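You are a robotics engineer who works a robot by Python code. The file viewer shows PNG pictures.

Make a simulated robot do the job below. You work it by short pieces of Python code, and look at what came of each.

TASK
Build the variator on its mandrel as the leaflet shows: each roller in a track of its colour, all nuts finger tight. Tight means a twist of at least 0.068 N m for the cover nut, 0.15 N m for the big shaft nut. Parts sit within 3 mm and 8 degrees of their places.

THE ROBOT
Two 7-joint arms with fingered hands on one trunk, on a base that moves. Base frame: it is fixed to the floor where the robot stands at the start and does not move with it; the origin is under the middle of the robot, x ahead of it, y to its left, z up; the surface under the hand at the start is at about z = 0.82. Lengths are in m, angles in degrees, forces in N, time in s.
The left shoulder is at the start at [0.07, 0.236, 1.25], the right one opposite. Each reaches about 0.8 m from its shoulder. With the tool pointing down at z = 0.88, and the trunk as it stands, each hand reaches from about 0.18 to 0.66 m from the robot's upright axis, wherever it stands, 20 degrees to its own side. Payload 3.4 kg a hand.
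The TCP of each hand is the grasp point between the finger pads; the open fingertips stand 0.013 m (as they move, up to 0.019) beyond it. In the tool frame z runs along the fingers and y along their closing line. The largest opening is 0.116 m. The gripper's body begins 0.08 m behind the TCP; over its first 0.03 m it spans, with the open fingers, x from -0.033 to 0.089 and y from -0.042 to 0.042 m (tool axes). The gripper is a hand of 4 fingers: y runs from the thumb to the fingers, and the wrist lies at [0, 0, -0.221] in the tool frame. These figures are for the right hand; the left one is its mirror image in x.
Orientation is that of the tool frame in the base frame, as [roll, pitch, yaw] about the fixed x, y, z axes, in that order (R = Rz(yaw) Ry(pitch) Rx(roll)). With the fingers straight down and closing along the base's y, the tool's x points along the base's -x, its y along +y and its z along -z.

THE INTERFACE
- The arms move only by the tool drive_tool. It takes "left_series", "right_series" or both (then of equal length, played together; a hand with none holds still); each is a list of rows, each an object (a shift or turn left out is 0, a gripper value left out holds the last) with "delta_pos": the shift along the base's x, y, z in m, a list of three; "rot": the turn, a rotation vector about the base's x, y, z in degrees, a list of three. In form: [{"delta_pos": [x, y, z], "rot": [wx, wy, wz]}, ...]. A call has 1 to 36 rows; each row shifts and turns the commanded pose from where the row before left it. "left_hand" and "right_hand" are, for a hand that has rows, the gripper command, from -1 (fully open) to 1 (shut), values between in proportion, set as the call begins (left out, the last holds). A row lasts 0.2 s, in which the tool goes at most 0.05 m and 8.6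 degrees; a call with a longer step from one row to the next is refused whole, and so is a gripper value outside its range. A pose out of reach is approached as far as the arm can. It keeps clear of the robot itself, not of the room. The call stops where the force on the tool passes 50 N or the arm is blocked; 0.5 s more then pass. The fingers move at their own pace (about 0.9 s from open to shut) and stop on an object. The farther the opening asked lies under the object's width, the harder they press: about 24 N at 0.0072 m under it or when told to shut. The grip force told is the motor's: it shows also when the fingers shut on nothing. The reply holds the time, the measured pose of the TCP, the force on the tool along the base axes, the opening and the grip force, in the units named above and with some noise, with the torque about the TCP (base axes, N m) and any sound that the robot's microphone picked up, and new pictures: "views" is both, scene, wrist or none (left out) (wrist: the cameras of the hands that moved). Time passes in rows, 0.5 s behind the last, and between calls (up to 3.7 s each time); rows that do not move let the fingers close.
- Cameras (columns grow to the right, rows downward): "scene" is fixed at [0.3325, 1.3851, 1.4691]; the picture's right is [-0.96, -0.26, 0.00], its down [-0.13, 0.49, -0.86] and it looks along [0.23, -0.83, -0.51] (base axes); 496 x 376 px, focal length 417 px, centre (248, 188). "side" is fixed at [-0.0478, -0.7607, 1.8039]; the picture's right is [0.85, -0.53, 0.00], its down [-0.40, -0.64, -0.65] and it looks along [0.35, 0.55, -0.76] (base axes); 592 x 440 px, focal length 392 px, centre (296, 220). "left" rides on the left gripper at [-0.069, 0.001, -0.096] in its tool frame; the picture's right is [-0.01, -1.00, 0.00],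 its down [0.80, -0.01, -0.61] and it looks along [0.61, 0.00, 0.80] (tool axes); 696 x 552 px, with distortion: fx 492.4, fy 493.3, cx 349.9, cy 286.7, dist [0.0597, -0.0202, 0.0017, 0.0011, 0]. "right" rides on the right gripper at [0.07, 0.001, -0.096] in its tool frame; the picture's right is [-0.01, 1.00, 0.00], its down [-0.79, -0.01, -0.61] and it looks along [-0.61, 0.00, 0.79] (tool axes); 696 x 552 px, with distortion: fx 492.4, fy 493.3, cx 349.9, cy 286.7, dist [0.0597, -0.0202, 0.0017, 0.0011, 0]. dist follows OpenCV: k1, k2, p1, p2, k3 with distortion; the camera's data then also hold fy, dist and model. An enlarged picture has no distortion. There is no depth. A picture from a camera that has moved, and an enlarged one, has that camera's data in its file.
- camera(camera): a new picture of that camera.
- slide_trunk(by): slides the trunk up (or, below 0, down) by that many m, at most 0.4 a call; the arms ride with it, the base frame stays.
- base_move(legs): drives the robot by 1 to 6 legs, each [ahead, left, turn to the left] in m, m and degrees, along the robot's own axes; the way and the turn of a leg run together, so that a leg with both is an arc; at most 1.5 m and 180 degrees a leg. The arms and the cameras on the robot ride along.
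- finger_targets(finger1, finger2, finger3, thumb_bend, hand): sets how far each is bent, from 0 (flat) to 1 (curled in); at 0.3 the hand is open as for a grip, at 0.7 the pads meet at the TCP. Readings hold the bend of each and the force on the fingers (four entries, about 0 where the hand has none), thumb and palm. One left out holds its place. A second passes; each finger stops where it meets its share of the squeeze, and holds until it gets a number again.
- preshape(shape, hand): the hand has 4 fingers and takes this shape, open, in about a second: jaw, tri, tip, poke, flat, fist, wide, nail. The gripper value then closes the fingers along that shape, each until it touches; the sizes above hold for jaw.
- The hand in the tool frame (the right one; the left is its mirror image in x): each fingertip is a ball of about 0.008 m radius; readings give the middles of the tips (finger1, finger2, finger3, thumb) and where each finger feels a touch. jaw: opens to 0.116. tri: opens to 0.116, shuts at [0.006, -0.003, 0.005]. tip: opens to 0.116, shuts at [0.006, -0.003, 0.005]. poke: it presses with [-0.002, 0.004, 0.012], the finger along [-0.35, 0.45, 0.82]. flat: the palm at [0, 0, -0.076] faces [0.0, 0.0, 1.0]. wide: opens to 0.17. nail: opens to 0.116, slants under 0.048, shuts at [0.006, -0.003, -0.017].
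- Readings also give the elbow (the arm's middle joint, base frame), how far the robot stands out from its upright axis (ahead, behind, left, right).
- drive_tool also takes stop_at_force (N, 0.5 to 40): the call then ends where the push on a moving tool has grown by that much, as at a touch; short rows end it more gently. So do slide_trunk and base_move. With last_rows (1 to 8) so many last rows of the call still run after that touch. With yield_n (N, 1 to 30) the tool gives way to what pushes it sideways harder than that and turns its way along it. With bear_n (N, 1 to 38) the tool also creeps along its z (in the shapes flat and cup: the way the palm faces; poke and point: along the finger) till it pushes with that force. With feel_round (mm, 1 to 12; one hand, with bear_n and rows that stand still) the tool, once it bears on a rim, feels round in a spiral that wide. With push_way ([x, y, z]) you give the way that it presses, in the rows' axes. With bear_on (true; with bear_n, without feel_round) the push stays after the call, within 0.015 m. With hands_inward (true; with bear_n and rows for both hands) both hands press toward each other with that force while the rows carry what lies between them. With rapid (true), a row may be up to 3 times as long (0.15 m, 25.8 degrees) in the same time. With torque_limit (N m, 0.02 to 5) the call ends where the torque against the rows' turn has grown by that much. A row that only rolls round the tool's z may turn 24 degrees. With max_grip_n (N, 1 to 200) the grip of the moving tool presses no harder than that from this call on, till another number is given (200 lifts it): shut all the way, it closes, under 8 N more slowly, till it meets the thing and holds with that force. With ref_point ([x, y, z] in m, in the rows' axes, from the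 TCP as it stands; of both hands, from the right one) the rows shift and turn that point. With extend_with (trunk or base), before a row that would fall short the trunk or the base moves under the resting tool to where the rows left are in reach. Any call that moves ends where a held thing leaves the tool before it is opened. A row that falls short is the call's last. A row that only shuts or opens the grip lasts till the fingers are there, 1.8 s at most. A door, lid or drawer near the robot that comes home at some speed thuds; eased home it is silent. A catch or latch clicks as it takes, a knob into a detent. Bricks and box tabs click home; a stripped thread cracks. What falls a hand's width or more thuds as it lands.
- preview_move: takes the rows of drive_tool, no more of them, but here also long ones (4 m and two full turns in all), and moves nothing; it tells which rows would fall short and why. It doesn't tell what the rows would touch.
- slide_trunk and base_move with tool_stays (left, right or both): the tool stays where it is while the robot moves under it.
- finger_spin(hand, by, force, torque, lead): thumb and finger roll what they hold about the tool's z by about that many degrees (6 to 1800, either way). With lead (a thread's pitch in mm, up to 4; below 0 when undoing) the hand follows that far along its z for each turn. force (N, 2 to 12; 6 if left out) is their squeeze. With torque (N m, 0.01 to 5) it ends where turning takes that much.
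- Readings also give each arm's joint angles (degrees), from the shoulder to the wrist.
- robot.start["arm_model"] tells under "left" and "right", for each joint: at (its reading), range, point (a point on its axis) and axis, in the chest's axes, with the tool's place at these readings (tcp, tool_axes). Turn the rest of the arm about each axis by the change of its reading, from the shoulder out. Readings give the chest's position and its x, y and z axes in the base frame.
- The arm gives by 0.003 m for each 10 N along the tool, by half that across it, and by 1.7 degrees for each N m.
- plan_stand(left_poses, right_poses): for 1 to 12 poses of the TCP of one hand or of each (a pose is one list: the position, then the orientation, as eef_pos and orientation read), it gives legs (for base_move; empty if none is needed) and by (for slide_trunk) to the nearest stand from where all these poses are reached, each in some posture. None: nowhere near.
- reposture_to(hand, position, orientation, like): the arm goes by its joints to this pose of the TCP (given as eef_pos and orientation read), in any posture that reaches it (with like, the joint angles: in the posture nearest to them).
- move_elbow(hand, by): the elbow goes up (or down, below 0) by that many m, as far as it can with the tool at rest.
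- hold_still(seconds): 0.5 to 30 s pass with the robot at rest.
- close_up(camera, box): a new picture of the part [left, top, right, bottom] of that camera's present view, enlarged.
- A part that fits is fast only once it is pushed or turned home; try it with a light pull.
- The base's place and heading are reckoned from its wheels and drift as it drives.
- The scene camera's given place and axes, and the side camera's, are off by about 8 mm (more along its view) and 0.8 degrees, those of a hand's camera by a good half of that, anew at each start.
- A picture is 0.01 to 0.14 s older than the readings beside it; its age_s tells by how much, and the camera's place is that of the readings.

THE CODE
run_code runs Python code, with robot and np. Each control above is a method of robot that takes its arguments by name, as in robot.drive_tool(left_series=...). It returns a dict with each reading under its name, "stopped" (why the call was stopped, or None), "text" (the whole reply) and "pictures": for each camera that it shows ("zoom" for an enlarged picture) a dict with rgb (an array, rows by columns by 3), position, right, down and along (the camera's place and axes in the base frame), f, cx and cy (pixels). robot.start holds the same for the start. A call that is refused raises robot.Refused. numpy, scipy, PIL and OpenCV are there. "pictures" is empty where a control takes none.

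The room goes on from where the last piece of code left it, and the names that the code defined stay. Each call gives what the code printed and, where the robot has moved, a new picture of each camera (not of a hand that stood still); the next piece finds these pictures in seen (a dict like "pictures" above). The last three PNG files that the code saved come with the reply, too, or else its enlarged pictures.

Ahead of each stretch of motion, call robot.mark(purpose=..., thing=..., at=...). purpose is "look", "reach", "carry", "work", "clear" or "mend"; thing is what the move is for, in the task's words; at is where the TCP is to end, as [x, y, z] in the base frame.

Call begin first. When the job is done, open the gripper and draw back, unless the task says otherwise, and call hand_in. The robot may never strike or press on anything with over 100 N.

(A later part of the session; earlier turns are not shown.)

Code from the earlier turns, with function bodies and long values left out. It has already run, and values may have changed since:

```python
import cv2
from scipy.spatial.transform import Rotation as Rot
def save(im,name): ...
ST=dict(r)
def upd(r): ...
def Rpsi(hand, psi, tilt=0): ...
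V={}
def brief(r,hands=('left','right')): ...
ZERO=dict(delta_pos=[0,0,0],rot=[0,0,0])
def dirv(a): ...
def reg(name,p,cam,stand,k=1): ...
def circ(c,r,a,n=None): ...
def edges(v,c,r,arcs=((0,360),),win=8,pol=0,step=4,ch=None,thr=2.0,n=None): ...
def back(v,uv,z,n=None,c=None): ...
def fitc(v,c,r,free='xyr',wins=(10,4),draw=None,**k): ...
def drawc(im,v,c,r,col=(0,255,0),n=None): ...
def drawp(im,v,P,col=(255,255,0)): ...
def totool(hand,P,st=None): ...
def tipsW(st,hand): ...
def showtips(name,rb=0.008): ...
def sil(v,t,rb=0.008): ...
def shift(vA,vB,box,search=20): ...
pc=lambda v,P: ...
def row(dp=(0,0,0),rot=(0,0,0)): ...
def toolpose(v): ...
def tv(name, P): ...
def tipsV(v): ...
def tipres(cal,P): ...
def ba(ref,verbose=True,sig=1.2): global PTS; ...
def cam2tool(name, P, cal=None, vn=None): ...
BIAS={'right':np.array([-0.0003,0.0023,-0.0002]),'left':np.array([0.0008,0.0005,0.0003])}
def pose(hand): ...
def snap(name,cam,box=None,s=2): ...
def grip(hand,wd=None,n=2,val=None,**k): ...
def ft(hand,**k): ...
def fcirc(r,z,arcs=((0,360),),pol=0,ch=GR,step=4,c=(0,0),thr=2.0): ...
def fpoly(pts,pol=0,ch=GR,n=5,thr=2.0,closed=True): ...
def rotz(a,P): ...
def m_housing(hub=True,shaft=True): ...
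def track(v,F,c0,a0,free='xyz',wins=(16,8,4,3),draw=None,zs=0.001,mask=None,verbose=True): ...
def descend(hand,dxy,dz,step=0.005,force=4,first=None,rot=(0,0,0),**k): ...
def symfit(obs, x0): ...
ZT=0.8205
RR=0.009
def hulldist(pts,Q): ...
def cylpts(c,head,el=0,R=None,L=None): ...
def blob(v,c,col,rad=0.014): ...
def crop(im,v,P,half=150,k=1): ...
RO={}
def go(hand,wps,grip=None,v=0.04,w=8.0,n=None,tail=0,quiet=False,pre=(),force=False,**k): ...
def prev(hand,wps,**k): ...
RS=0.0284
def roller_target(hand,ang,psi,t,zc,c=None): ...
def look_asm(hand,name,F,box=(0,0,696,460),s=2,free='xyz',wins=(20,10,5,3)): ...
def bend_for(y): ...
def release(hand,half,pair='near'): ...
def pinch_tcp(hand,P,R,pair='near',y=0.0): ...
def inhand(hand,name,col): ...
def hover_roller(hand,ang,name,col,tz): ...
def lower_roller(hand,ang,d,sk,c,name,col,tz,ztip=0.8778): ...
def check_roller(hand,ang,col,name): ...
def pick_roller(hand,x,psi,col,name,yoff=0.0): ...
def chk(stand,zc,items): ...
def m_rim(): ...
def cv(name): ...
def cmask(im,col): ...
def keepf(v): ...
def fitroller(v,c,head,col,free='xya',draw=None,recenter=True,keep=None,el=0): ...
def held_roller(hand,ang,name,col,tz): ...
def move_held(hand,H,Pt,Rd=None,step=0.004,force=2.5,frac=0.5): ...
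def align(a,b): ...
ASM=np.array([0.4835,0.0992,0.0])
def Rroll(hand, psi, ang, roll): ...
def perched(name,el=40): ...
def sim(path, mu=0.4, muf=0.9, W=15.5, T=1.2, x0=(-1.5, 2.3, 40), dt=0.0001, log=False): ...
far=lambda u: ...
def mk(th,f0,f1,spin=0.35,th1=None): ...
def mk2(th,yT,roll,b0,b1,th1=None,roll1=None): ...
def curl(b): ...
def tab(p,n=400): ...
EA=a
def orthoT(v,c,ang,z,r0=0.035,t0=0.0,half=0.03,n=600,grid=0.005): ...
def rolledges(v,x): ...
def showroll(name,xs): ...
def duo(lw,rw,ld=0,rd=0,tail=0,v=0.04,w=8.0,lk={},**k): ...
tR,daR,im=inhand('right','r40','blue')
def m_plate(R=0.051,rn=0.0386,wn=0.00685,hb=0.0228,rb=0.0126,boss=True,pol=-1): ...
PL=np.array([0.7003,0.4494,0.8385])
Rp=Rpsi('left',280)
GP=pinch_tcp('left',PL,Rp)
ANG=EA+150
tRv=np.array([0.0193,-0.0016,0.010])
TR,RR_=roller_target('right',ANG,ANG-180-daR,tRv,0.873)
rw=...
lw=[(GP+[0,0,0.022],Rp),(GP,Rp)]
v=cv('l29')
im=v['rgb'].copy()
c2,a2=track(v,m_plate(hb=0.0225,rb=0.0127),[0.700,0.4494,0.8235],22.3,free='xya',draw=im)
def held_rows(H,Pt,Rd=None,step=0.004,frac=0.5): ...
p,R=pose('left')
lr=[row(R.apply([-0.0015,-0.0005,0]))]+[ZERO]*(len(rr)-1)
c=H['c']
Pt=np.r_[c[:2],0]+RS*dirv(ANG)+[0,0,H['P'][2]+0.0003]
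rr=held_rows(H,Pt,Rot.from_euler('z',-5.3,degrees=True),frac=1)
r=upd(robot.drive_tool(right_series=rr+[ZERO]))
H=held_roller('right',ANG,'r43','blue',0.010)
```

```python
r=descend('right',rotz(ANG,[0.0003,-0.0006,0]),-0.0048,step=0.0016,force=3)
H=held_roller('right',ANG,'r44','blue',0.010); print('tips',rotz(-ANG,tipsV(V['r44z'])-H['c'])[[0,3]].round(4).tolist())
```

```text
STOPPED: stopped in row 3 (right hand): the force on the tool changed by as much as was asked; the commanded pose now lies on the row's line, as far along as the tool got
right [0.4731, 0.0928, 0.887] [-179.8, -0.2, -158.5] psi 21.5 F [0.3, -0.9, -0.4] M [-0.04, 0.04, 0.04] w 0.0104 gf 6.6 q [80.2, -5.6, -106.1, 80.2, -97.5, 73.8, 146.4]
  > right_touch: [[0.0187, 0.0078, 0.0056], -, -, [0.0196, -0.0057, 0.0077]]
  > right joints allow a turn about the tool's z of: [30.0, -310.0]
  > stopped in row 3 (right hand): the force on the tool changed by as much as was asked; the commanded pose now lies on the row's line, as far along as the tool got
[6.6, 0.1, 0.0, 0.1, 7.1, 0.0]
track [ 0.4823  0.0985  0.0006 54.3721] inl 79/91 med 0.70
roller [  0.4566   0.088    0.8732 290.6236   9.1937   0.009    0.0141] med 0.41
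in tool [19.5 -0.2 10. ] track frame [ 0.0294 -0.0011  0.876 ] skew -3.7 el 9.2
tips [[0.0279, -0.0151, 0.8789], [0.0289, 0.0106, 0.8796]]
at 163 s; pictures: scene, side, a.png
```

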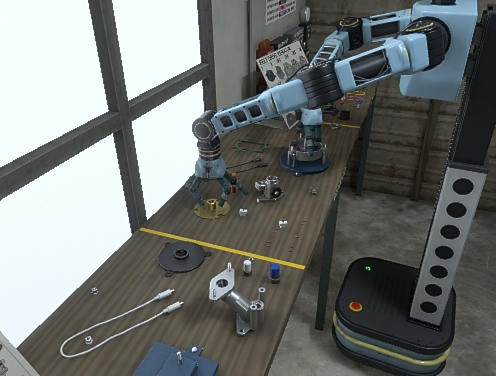

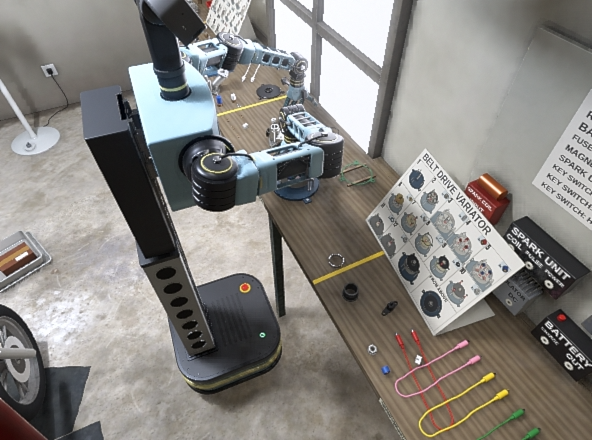

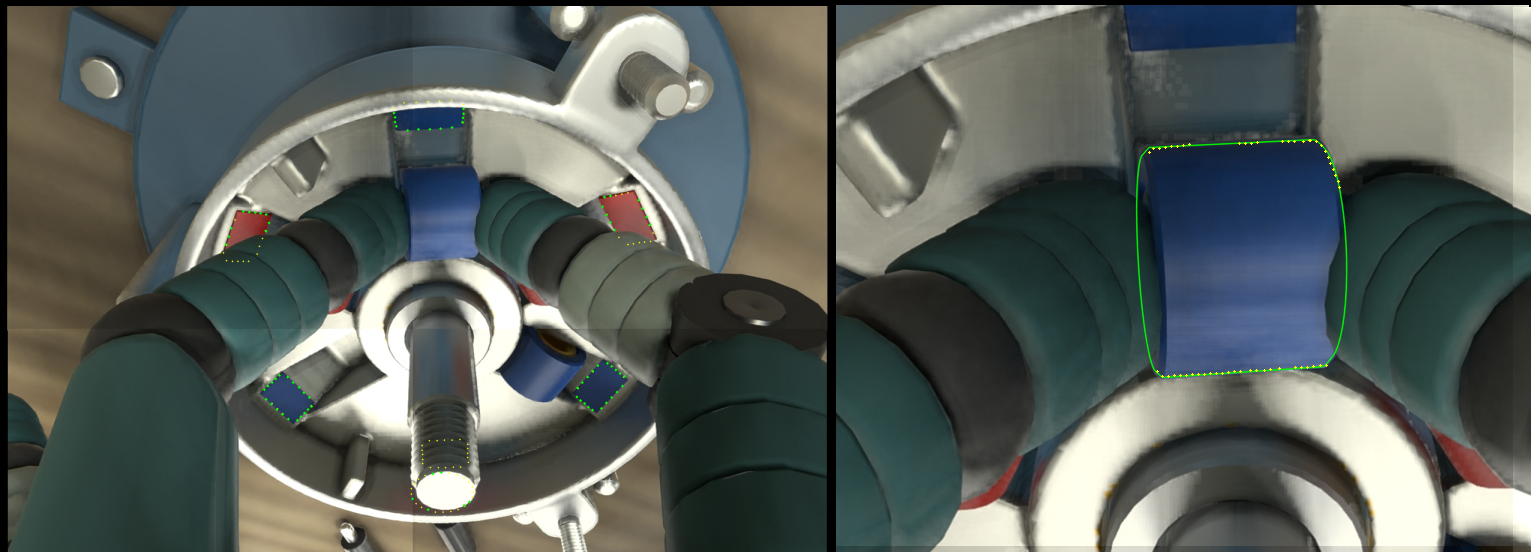

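```python
print(ST['right_fingertips'],ST['right_bend'],pose('right')[0],toolpose(V['r44z'])[0],toolpose(V['r44'])[0],BIAS)
v=cv('r44'); c,a=track(v,m_housing(hub=False,shaft=False),ASM,EA,free='xyza',wins=(20,10,5,3))
ims=[orthoT(v,c,a+150,0.8688,r0=0.033,half=0.02,n=600)]
v=cv('r43'); c,a=track(v,m_housing(hub=False,shaft=False),ASM,EA,free='xyza',wins=(20,10,5,3))
ims.append(orthoT(v,c,a+150,0.8688,r0=0.033,half=0.02,n=600)); print(rotz(-ANG,v['position']-c))
save(np.hstack(ims),'a.png')
```

```text
[[0.0187, 0.0138, 0.007], [-0.0191, 0.092, -0.0117], [-0.0187, -0.0921, -0.0115], [0.0184, -0.0119, 0.0065]] [0.65, 0.0, 0.0, 0.69] [0.4728 0.0951 0.8868] [0.4732 0.0948 0.8866] [0.4732 0.0948 0.8866] {'right': array([-0.0003,  0.0023, -0.0002]), 'left': array([0.0008, 0.0005, 0.0003])}
track [ 0.4822  0.0984  0.0007 54.4275] inl 68/78 med 0.52
track [ 0.4813  0.099   0.0002 54.4064] inl 71/82 med 0.39
[ 0.0784 -0.0021  0.9853]
at 163 s; pictures: a.png
```

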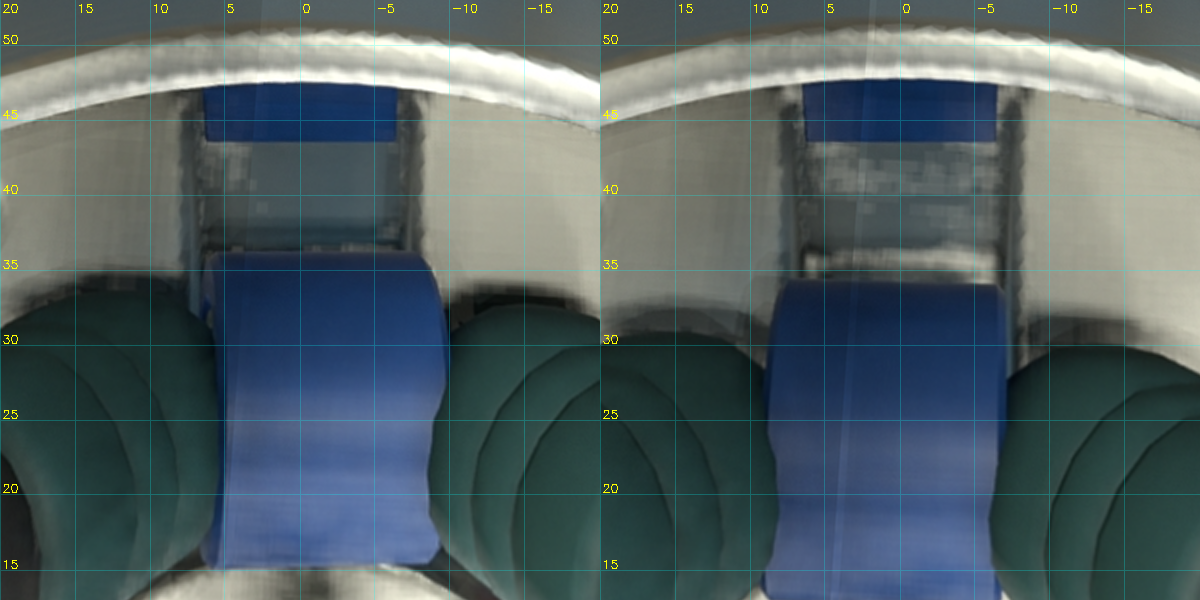

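```python
r=upd(robot.drive_tool(right_series=[row(rotz(ANG,[-0.0004,-0.0002,-0.0008])),row([0,0,-0.0007]),ZERO,ZERO])); brief(r,('right',)); print(r['right_finger forces'],r['right_fingertips'],r['right_mean force'])
H=held_roller('right',ANG,'r45','blue',0.0115); print('tips',rotz(-ANG,tipsV(V['r45z'])-H['c'])[[0,3]].round(4).tolist())
v=cv('r45'); save(orthoT(v,H['c'],ANG,0.8688,r0=0.03,half=0.02,n=600),'b.png')
```

```text
right [0.4758, 0.0938, 0.8864] [-179.7, -0.2, -158.4] psi 21.6 F [0.2, -1.0, 0.4] M [-0.01, 0.03, 0.02] w 0.0104 gf 7.1 q [80.1, -5.9, -106.2, 79.7, -97.5, 73.8, 146.2]
  > right_touch: [[0.0178, 0.0082, 0.0062], -, -, [0.0182, -0.0072, 0.0069]]
  > right joints allow a turn about the tool's z of: [30.0, -310.0]
[6.6, 0.1, 0.0, 0.0, 7.5, 0.1] [[0.0193, 0.0132, 0.0071], [-0.0191, 0.092, -0.0117], [-0.0187, -0.0921, -0.0115], [0.0184, -0.0119, 0.0065]] [0.32, -1.3, 0.18]
track [ 0.4834  0.0984  0.0002 54.3721] inl 61/86 med 0.60
roller [  0.4581   0.0887   0.8723 293.1469   8.3937   0.009    0.0141] med 0.34
in tool [18.6 -0.5 11.5] track frame [ 0.0278 -0.0016  0.8737] skew -1.2 el 8.4
tips [[0.0278, -0.0153, 0.8781], [0.0281, 0.0098, 0.8788]]
at 164 s; pictures: scene, side, a.png, b.png
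```

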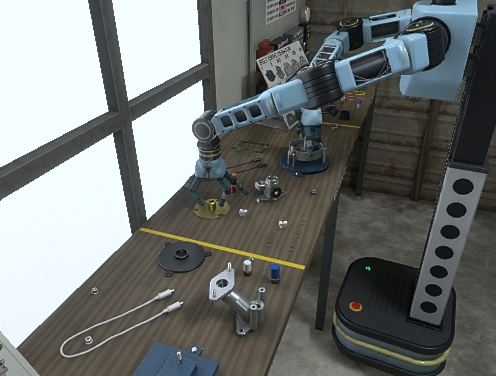

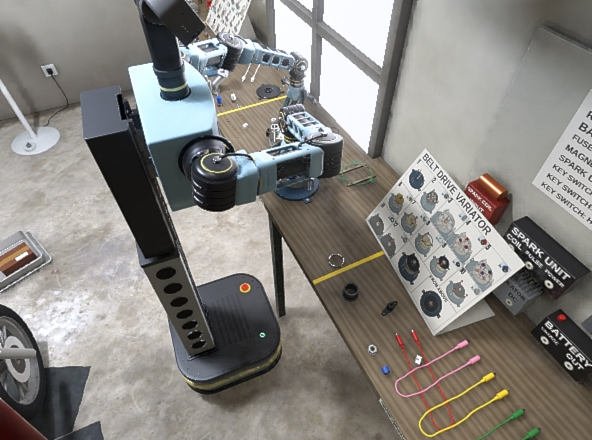

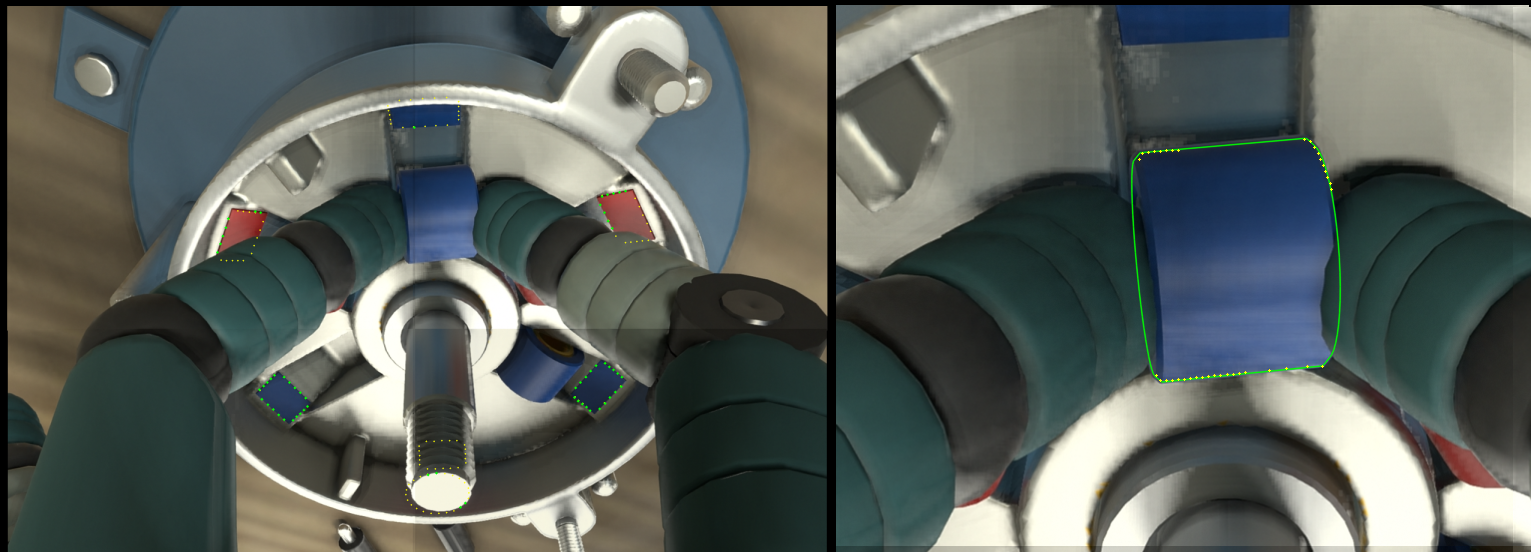

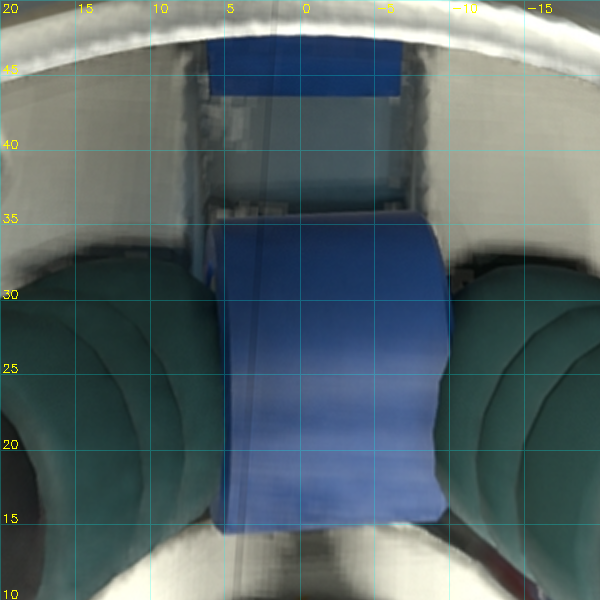

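```python
robot.mark(purpose='clear',thing='blue roller',at=[0.476,0.094,0.886])
ft('right',finger1=0.645,thumb_bend=0.64)
snap('r46z','right',[232,92,464,276],s=3); save(cv('r46z')['rgb'],'a.png')
```

```text
right [0.4757, 0.094, 0.8863] [-179.8, -0.2, -158.5] psi 21.5 F [-0.4, 0.0, -0.1] M [-0.01, -0.01, 0.0] w 0.0189 gf 0.2 q [80.1, -5.9, -106.2, 79.8, -97.5, 73.7, 146.3]
[[0.0183, 0.0154, 0.005], [-0.0191, 0.092, -0.0117], [-0.0187, -0.0921, -0.0115], [0.0181, -0.0159, 0.0041]] [0.0, 0.0, 0.0, 0.0, 0.0, 0.0] [0.64, 0.0, 0.0, 0.64]
at 165 s; pictures: scene, right, side, a.png
```

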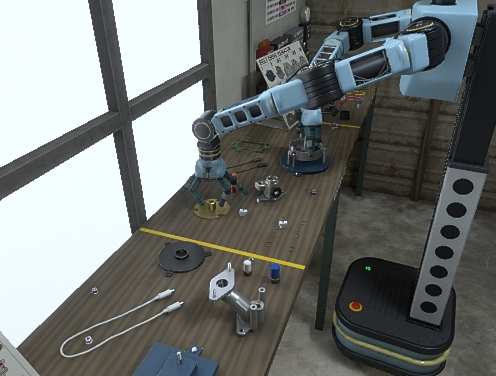

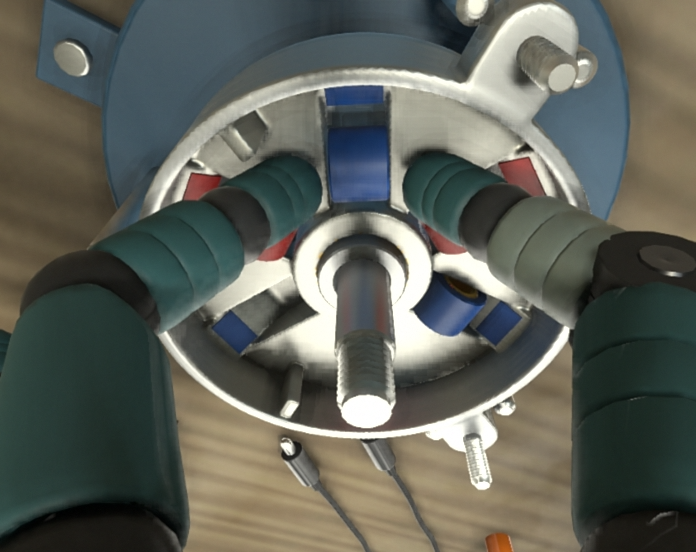

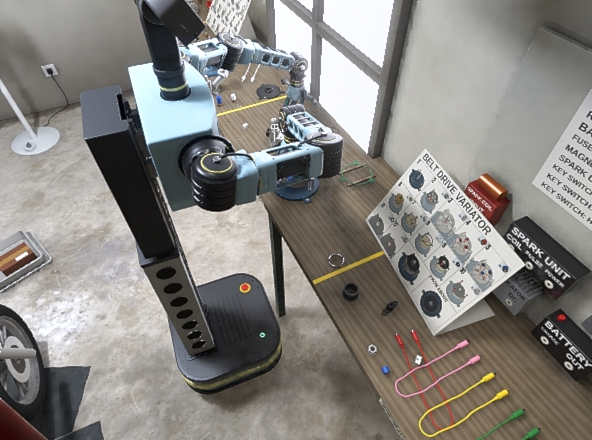

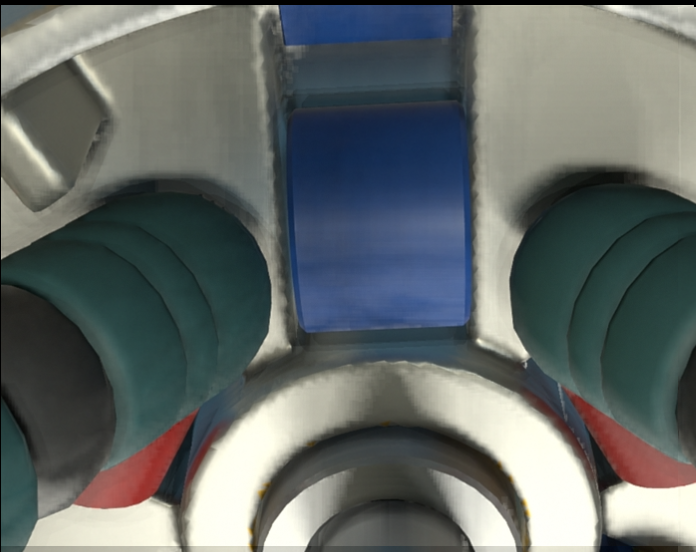

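```python
xb=RO['blue3n']; Rb=Rpsi('right',xb[3]+90); G=pinch_tcp('right',xb[:3]+[0,0,0.0048],Rb); print(G)
robot.mark(purpose='reach',thing='blue roller',at=[round(float(q),3) for q in G])
p,R=pose('right')
rw=[(p+[0,0,0.025],None),(p+[-0.003,-0.006,0.068],None),((0.42,-0.12,0.98),Rpsi('right',65)),((0.325,-0.46,0.95),Rpsi('right',145)),(G+[0,0.004,0.07],Rb),(G+[0,0,0.04],Rb)]
go('right',rw,v=0.045,w=8.4,tail=1)
snap('r47','right',[0,0,696,552],s=2); v=cv('r47'); im=v['rgb'].copy()
xb=fitroller(v,xb[:3],xb[3],'blue',free='xya',draw=im); save(im,'a.png')
```

```text
[ 0.299  -0.5756  0.8393]
right [0.2982, -0.5775, 0.8803] [179.9, 0.3, -16.3] psi 163.7 F [-0.4, 0.9, -0.6] M [-0.02, 0.01, -0.01] w 0.0188 gf 0.1 q [85.3, 97.7, -112.4, 88.7, -88.7, 63.1, -93.4]
  > right joints allow a turn about the tool's z of: [260.0, -80.0]
roller [ 0.3176 -0.5789  0.8295 75.4559  0.      0.009   0.0141] med 0.43
at 171 s; pictures: scene, right, side, a.png
```

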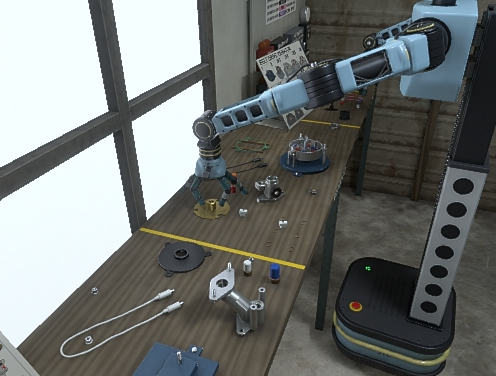

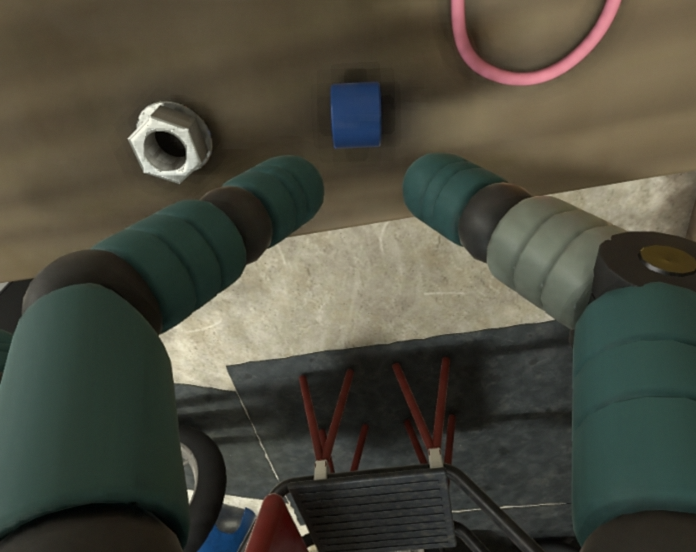

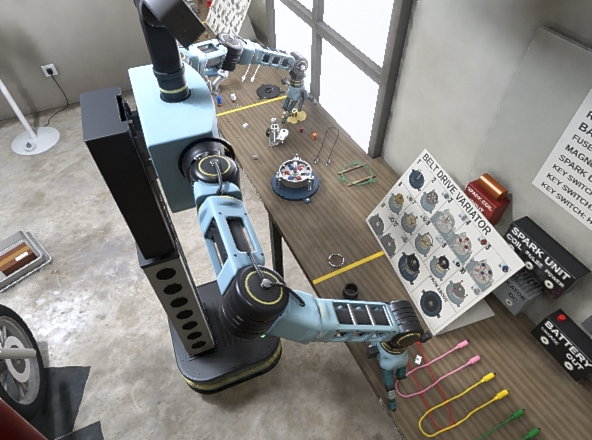

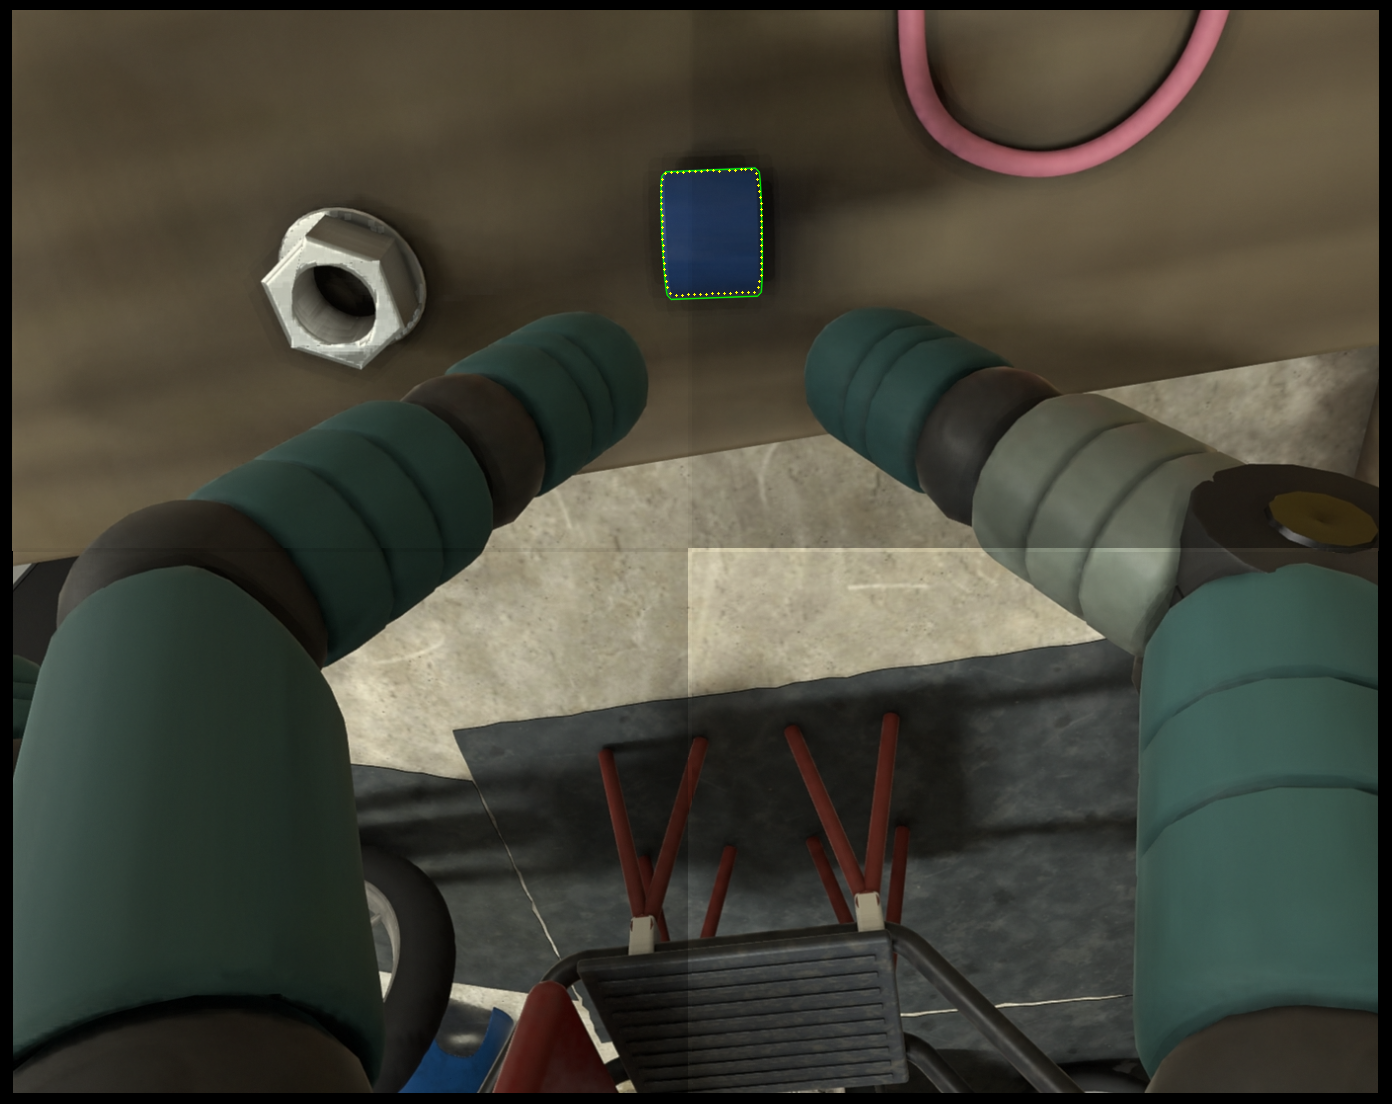

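```python
snap('bignut2','right',[110,90,226,182],s=6)
snap('sdA','side',[265,150,325,200],s=6); snap('scA','scene',[275,130,335,180],s=6)
a,b=cv('sdA')['rgb'],cv('scA')['rgb']; save(np.hstack([cv2.resize(a,None,fx=2,fy=2,interpolation=cv2.INTER_CUBIC),cv2.resize(b,None,fx=2,fy=2,interpolation=cv2.INTER_CUBIC)]),'b.png')
Rb=Rpsi('right',xb[3]+90); G=pinch_tcp('right',xb[:3]+[0,0,0.0048],Rb,y=-0.0003)
ft('right',finger1=0.615,thumb_bend=0.615)
go('right',[(G+[0,0,0.02],Rb),(G,Rb)],v=0.015,tail=1)
t,da,im=inhand('right','r48','blue'); save(im,'a.png'); print(ST['right_fingertips'])
```

```text
right [0.2986, -0.5783, 0.8789] [-180.0, 0.3, -16.3] psi 163.7 F [-0.1, -0.3, -0.1] M [-0.02, -0.01, -0.04] w 0.0275 gf 0.0 q [85.2, 97.7, -112.4, 88.5, -88.6, 63.0, -93.7]
[[0.0185, 0.0208, 0.0049], [-0.0191, 0.092, -0.0117], [-0.0187, -0.0921, -0.0115], [0.0183, -0.0214, 0.0052]] [0.0, 0.0, 0.0, 0.1, 0.0, 0.0] [0.61, 0.0, 0.0, 0.62]
right [0.2971, -0.5767, 0.8387] [-179.9, -0.1, -14.7] psi 165.3 F [0.8, 0.1, 0.2] M [0.04, -0.02, -0.01] w 0.0275 gf 0.1 q [81.0, 93.2, -116.5, 84.9, -85.8, 54.5, -95.4]
  > right joints allow a turn about the tool's z of: [260.0, -70.0]
roller [  0.3162  -0.5791   0.8261 255.9995   0.2796   0.009    0.0141] med 0.71
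in tool [20.4  0.2 12.5] skew 0.8 el 0.3
[[0.0185, 0.0208, 0.0049], [-0.0191, 0.092, -0.0117], [-0.0187, -0.0921, -0.0115], [0.0183, -0.0214, 0.0052]]
at 173 s; pictures: scene, right, side, b.png, a.png
```

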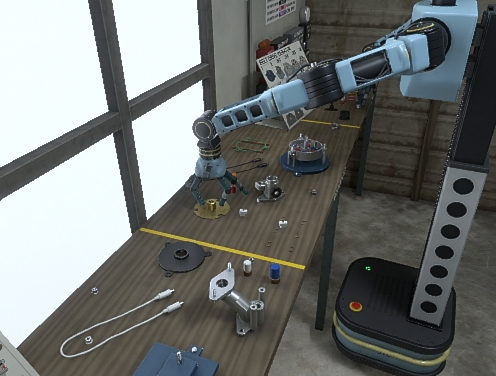

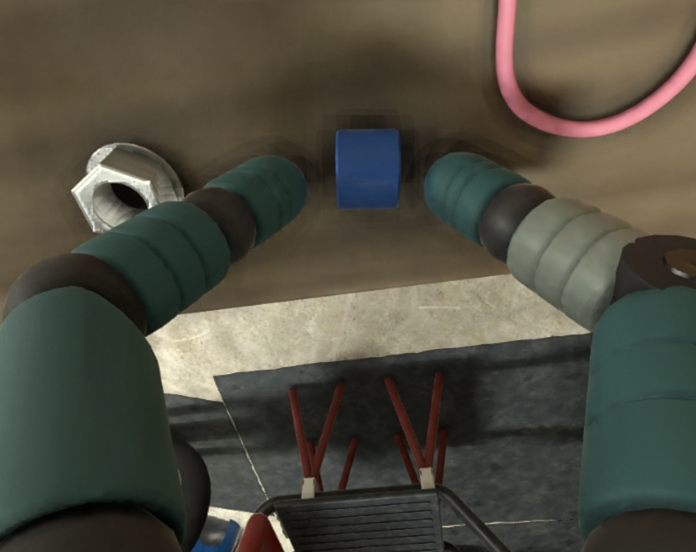

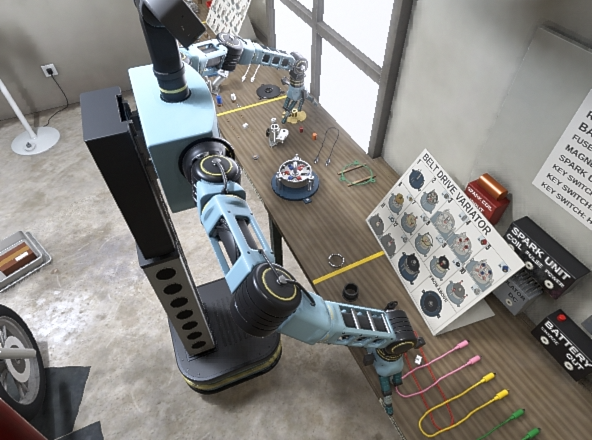

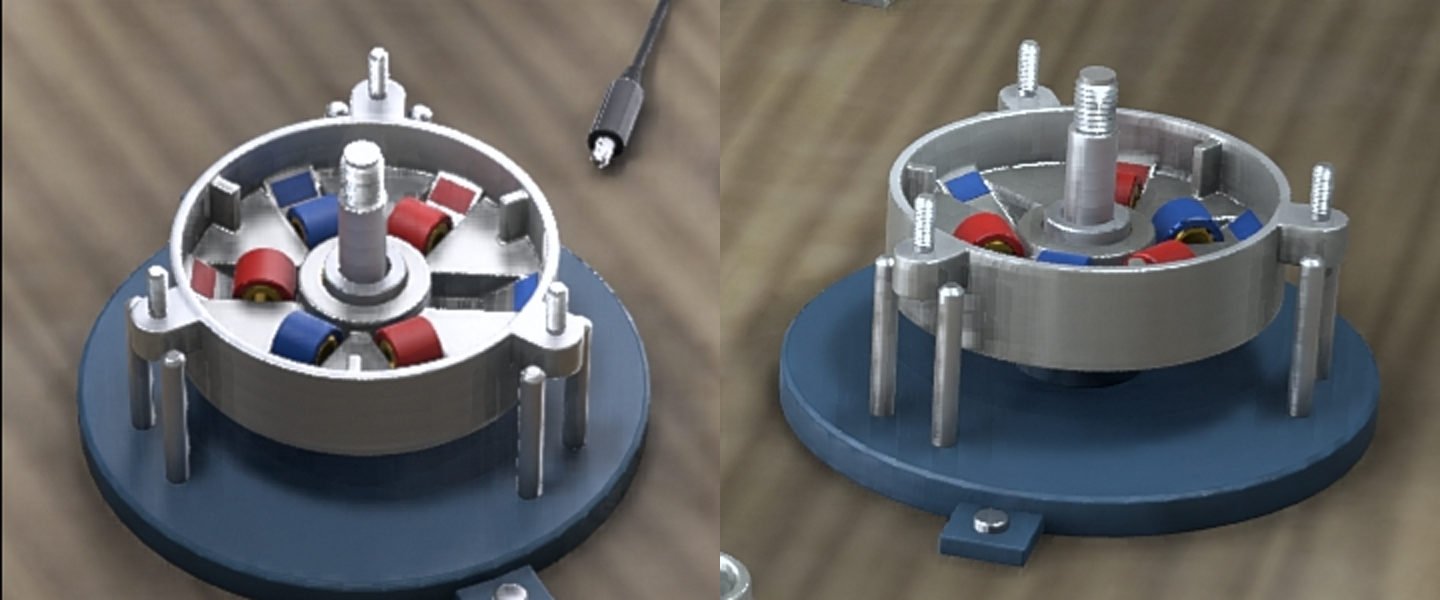

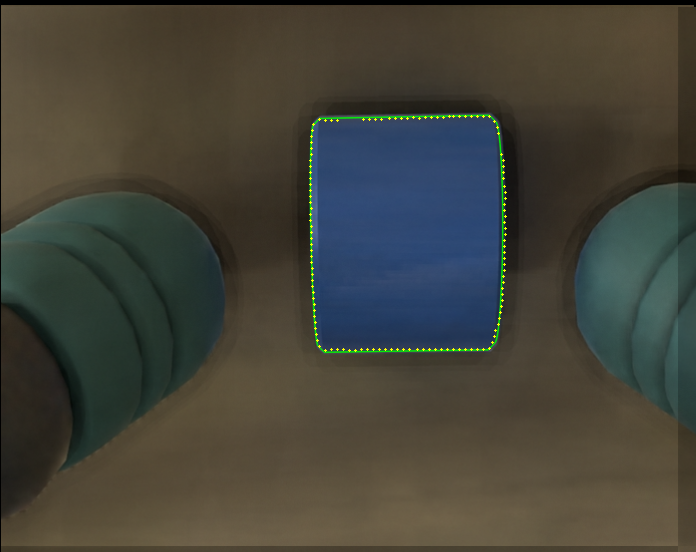

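```python
p,R=pose('right')
upd(robot.drive_tool(right_series=[row(R.apply([0.0024,0.0006,-0.0003]),(0,0,0.6))]))
ft('right',finger1=0.69,thumb_bend=0.68)
tR,daR,im=inhand('right','r49','blue'); save(im,'a.png'); tzR=toolpose(V['r49'])[0][2]-(ZT+RR); print(tzR)
```

```text
right [0.2992, -0.5772, 0.8384] [179.9, 0.0, -14.1] psi 165.9 F [0.0, 0.1, 1.9] M [0.01, 0.01, 0.0] w 0.0102 gf 6.3 q [81.0, 92.8, -116.4, 84.3, -85.5, 54.7, -96.1]
  > right_touch: [[0.0196, 0.0092, 0.0057], -, -, [0.0189, -0.0054, 0.0047]]
[[0.0177, 0.0143, 0.007], [-0.0191, 0.092, -0.0117], [-0.0187, -0.0921, -0.0115], [0.0191, -0.0105, 0.0037]] [6.3, 0.0, 0.1, 0.0, 6.6, 0.1] [0.65, 0.0, 0.0, 0.67]
roller [  0.3159  -0.5797   0.8257 258.0112   0.4539   0.009    0.0141] med 0.48
in tool [18.1  0.6 13.1] skew 2.3 el 0.5
0.009301921058530671
at 175 s; pictures: scene, right, side, a.png
```

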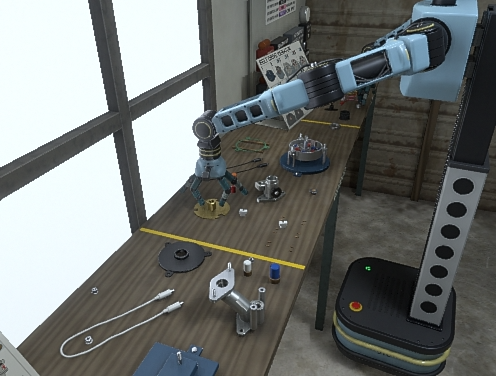

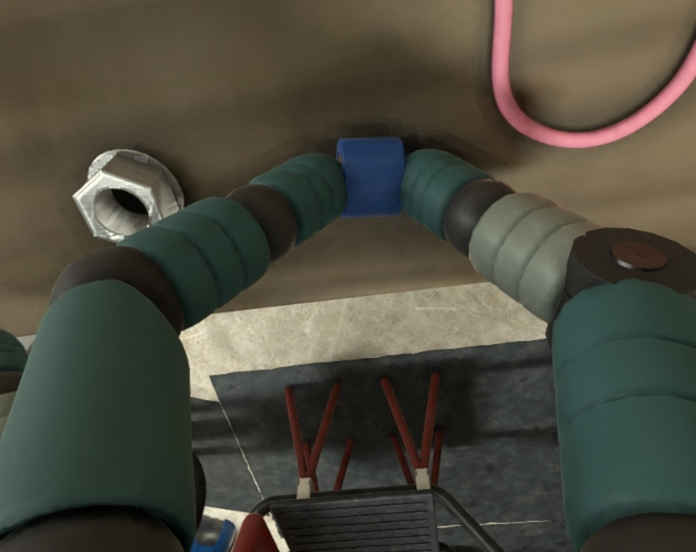

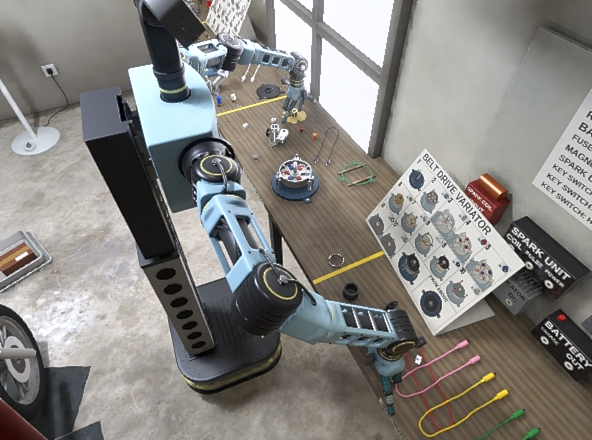

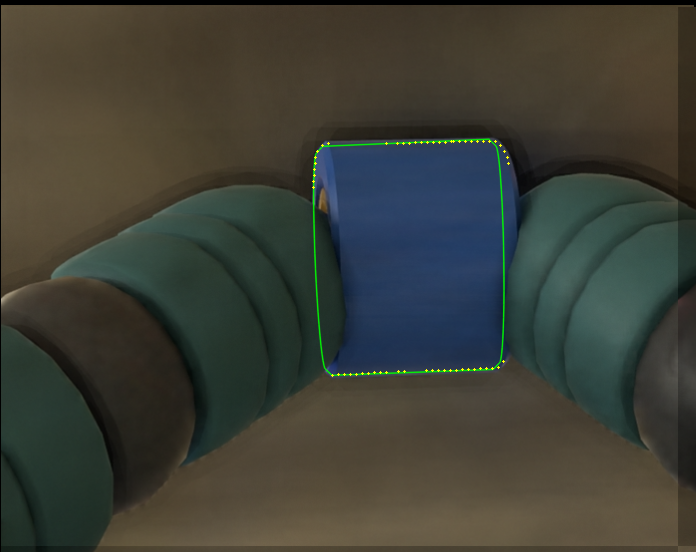

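```python
robot.mark(purpose='reach',thing='ramp plate',at=[0.703,0.431,0.844])
ft('left',finger1=0.645,thumb_bend=0.645)
snap('l30','left',[116,0,580,276],s=3); v=cv('l30'); im=v['rgb'].copy()
c2,a2=track(v,m_plate(hb=0.0225,rb=0.0127),[0.700,0.4494,0.8235],22.3,free='xyza',draw=im); print(tv('l30',c2+[0,0,0.015]),ST['left_fingertips']); save(im,'b.png')
```

```text
left [0.7019, 0.431, 0.8434] [179.9, 0.2, -79.8] psi -79.8 F [-0.9, -1.8, 0.5] M [-0.04, 0.05, 0.03] w 0.0204 gf 7.0 q [73.4, 47.8, -101.5, 42.0, -79.6, 65.8, 13.7]
  > left_touch: [[-0.0189, 0.0122, 0.0058], -, -, [-0.0189, -0.0109, 0.004]]
  > right_touch: [[0.0191, 0.0097, 0.0063], -, -, [0.0181, -0.0044, 0.0052]]
[[-0.0192, 0.0184, 0.0047], [0.0194, 0.0923, -0.0104], [0.0194, -0.0919, -0.0116], [-0.0188, -0.0182, 0.0046]] [7.1, 0.1, 0.1, 0.0, 6.8, 0.0] [0.63, 0.0, 0.01, 0.63]
track [ 0.6992  0.4508  0.8237 21.7779] inl 71/95 med 0.62
[-0.0202  0.0002  0.0051] [[-0.0192, 0.0184, 0.0047], [0.0194, 0.0923, -0.0104], [0.0194, -0.0919, -0.0116], [-0.0188, -0.0182, 0.0046]]
at 177 s; pictures: scene, left, side, b.png
```

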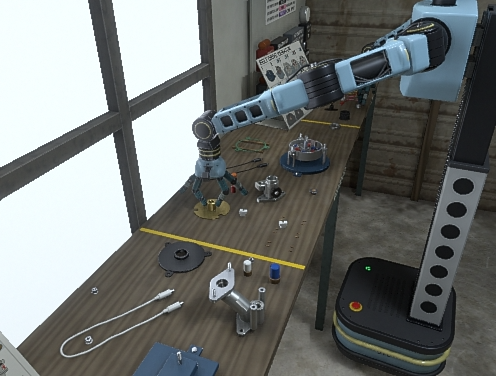

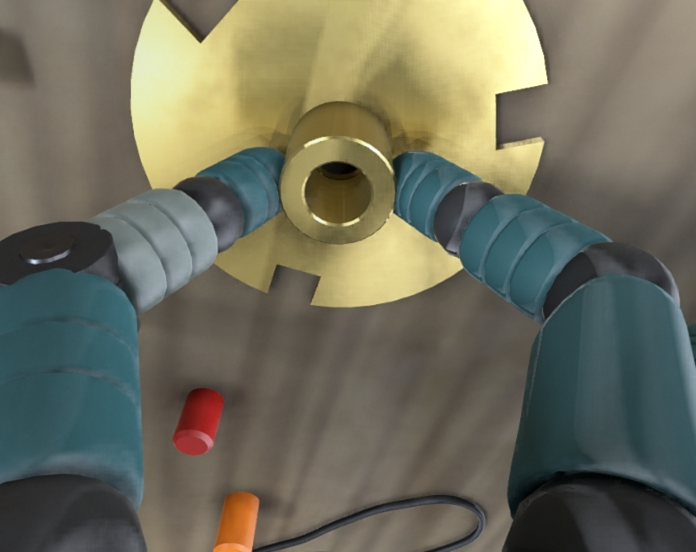

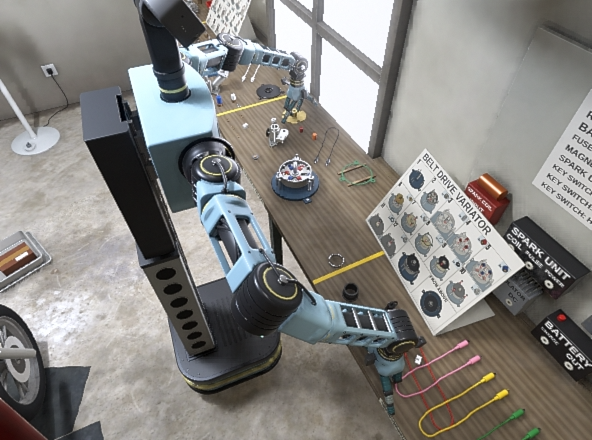

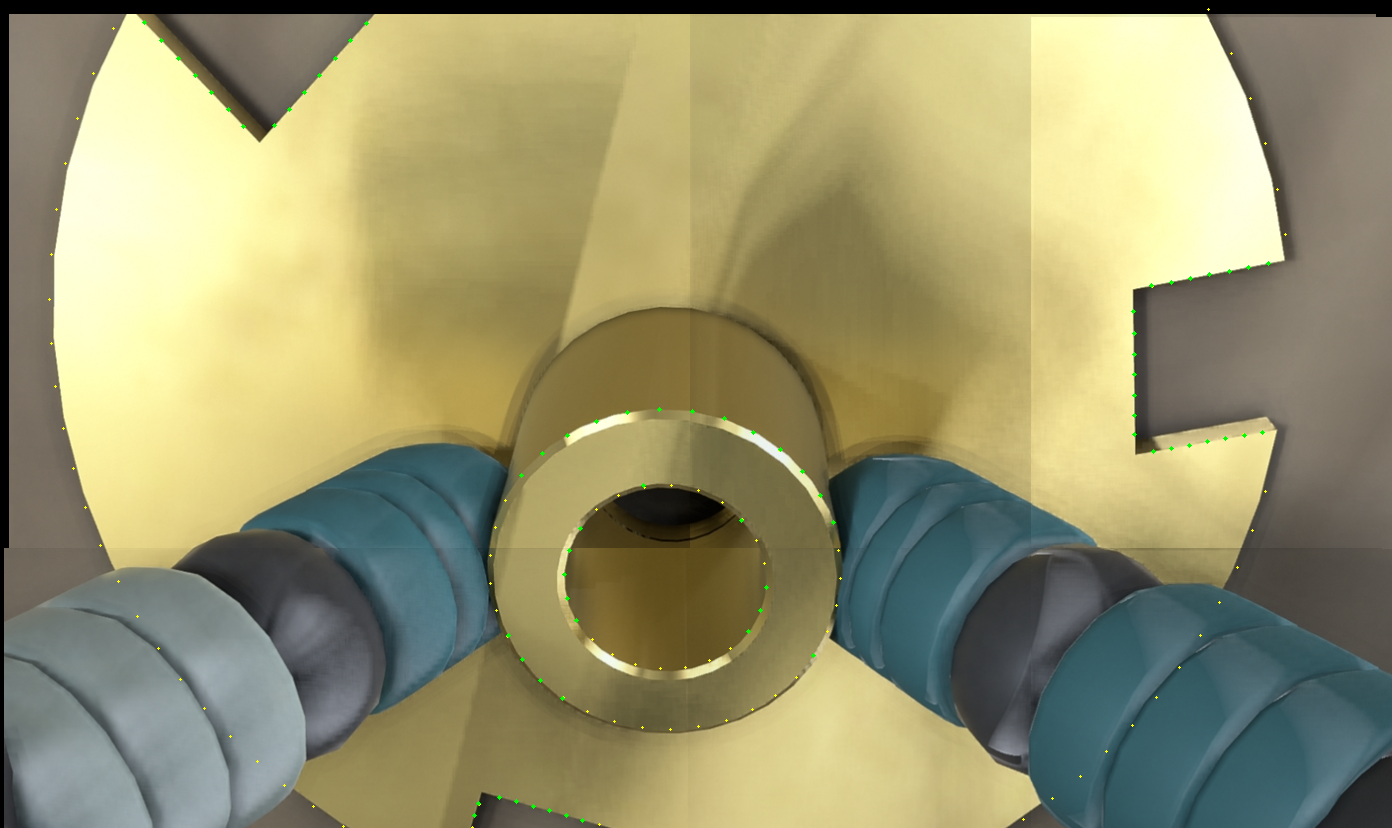

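```python
ANG=EA-90; tRv=np.array([0.0190,0.0012,0.010])
TR,RR_=roller_target('right',ANG,ANG+180-1.5,tRv,0.873)
robot.mark(purpose='carry',thing='blue roller',at=[round(float(q),3) for q in TR])
p,R=pose('right'); pl,Rl=pose('left')
rw=[(p+[0,0,0.035],None),(p+[0.02,0.07,0.11],None),((0.43,-0.12,0.975),Rpsi('right',149)),(TR+[-0.004,-0.022,0.072],RR_),(TR+[0,0,0.05],RR_),(TR+[0,0,0.018],RR_)]
lw=[(pl+[0,0,0.03],None),(pl+[-0.015,-0.012,0.10],Rpsi('left',277)),((0.61,0.345,0.975),Rpsi('left',266))]
duo(lw,rw,tail=1,v=0.043)
def held_roller2(hand,ang,name,col,tz,el=0):
    c,a,im,v=look_asm(hand,name,m_housing(hub=False,shaft=False))
    snap(name+'z',hand,[232,92,464,276],s=3); v=cv(name+'z'); iz=v['rgb'].copy(); p,R=toolpose(V[name+'z'])
    T=np.array(ST[hand+'_fingertips']); c0=p+R.apply([0.019*(1 if hand=='right' else -1),(T[0,1]+T[3,1])/2,tz])
    x=fitroller(v,c0,ang+90,col,free='xyzae',draw=iz,recenter=False,keep=keepf(v),el=el)
    t=tv(name+'z',x[:3]); o=tv(name+'z',v['position']); t=o+(t-o)*(tz-o[2])/(t[2]-o[2]); P=p+R.apply(t)
    print('in tool',(t*1000).round(1),'track frame',rotz(-ang,P-c).round(4),'skew %.1f el %.1f'%(x[3]-ang-90,x[4]),'tips',rotz(-ang,tipsV(V[name+'z'])-c)[[0,3]].round(4).tolist())
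    save(np.hstack([orthoT(cv(name),c,ang,0.8688,r0=0.03,half=0.022,n=552),iz]),'a.png')
    return dict(P=P,c=c,p=p,R=R,sk=x[3]-ang-90,el=x[4])
H=held_roller2('right',ANG,'r50','blue',0.0102,el=8); print(ST['right_fingertips'],ST['left_fingertips'])
```

```text
left [0.6102, 0.3454, 0.9728] [179.8, 0.0, -94.1] psi -94.1 F [-0.1, 0.6, -3.2] M [-0.02, 0.0, -0.02] w 0.0203 gf 7.3 q [90.2, 72.0, -99.8, 98.6, -91.4, 80.5, 32.9]
right [0.4943, 0.092, 0.9027] [179.6, 0.1, -37.0] psi 143.0 F [0.2, -1.1, 0.3] M [-0.02, 0.02, 0.03] w 0.0101 gf 6.1 q [79.0, -5.5, -101.5, 76.4, -98.6, 77.6, 20.9]
  > left_touch: [[-0.0195, 0.0122, 0.0048], -, -, [-0.018, -0.012, 0.0036]]
  > right_touch: [[0.0182, 0.011, 0.0062], -, -, [0.0181, -0.0034, 0.0053]]
  > left joints allow a turn about the tool's z of: [200.0, -140.0]
  > right joints allow a turn about the tool's z of: [150.0, -190.0]
track [ 0.4847  0.1002  0.0006 54.3721] inl 48/72 med 0.70
roller [ 0.5083  0.0812  0.8913 53.2373  9.8936  0.009   0.0141] med 0.32
in tool [19.7  1.7 10.2] track frame [ 0.0308 -0.0016  0.8918] skew -1.1 el 9.9 tips [[0.0297, -0.0158, 0.8946], [0.0297, 0.0091, 0.8978]]
[[0.019, 0.0159, 0.0074], [-0.0191, 0.092, -0.0117], [-0.0187, -0.0921, -0.0115], [0.0183, -0.0089, 0.0041]] [[-0.0192, 0.0184, 0.0047], [0.0194, 0.0923, -0.0104], [0.0194, -0.0919, -0.0116], [-0.0188, -0.0173, 0.0047]]
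at 182 s; pictures: scene, right, left, side, a.png
```

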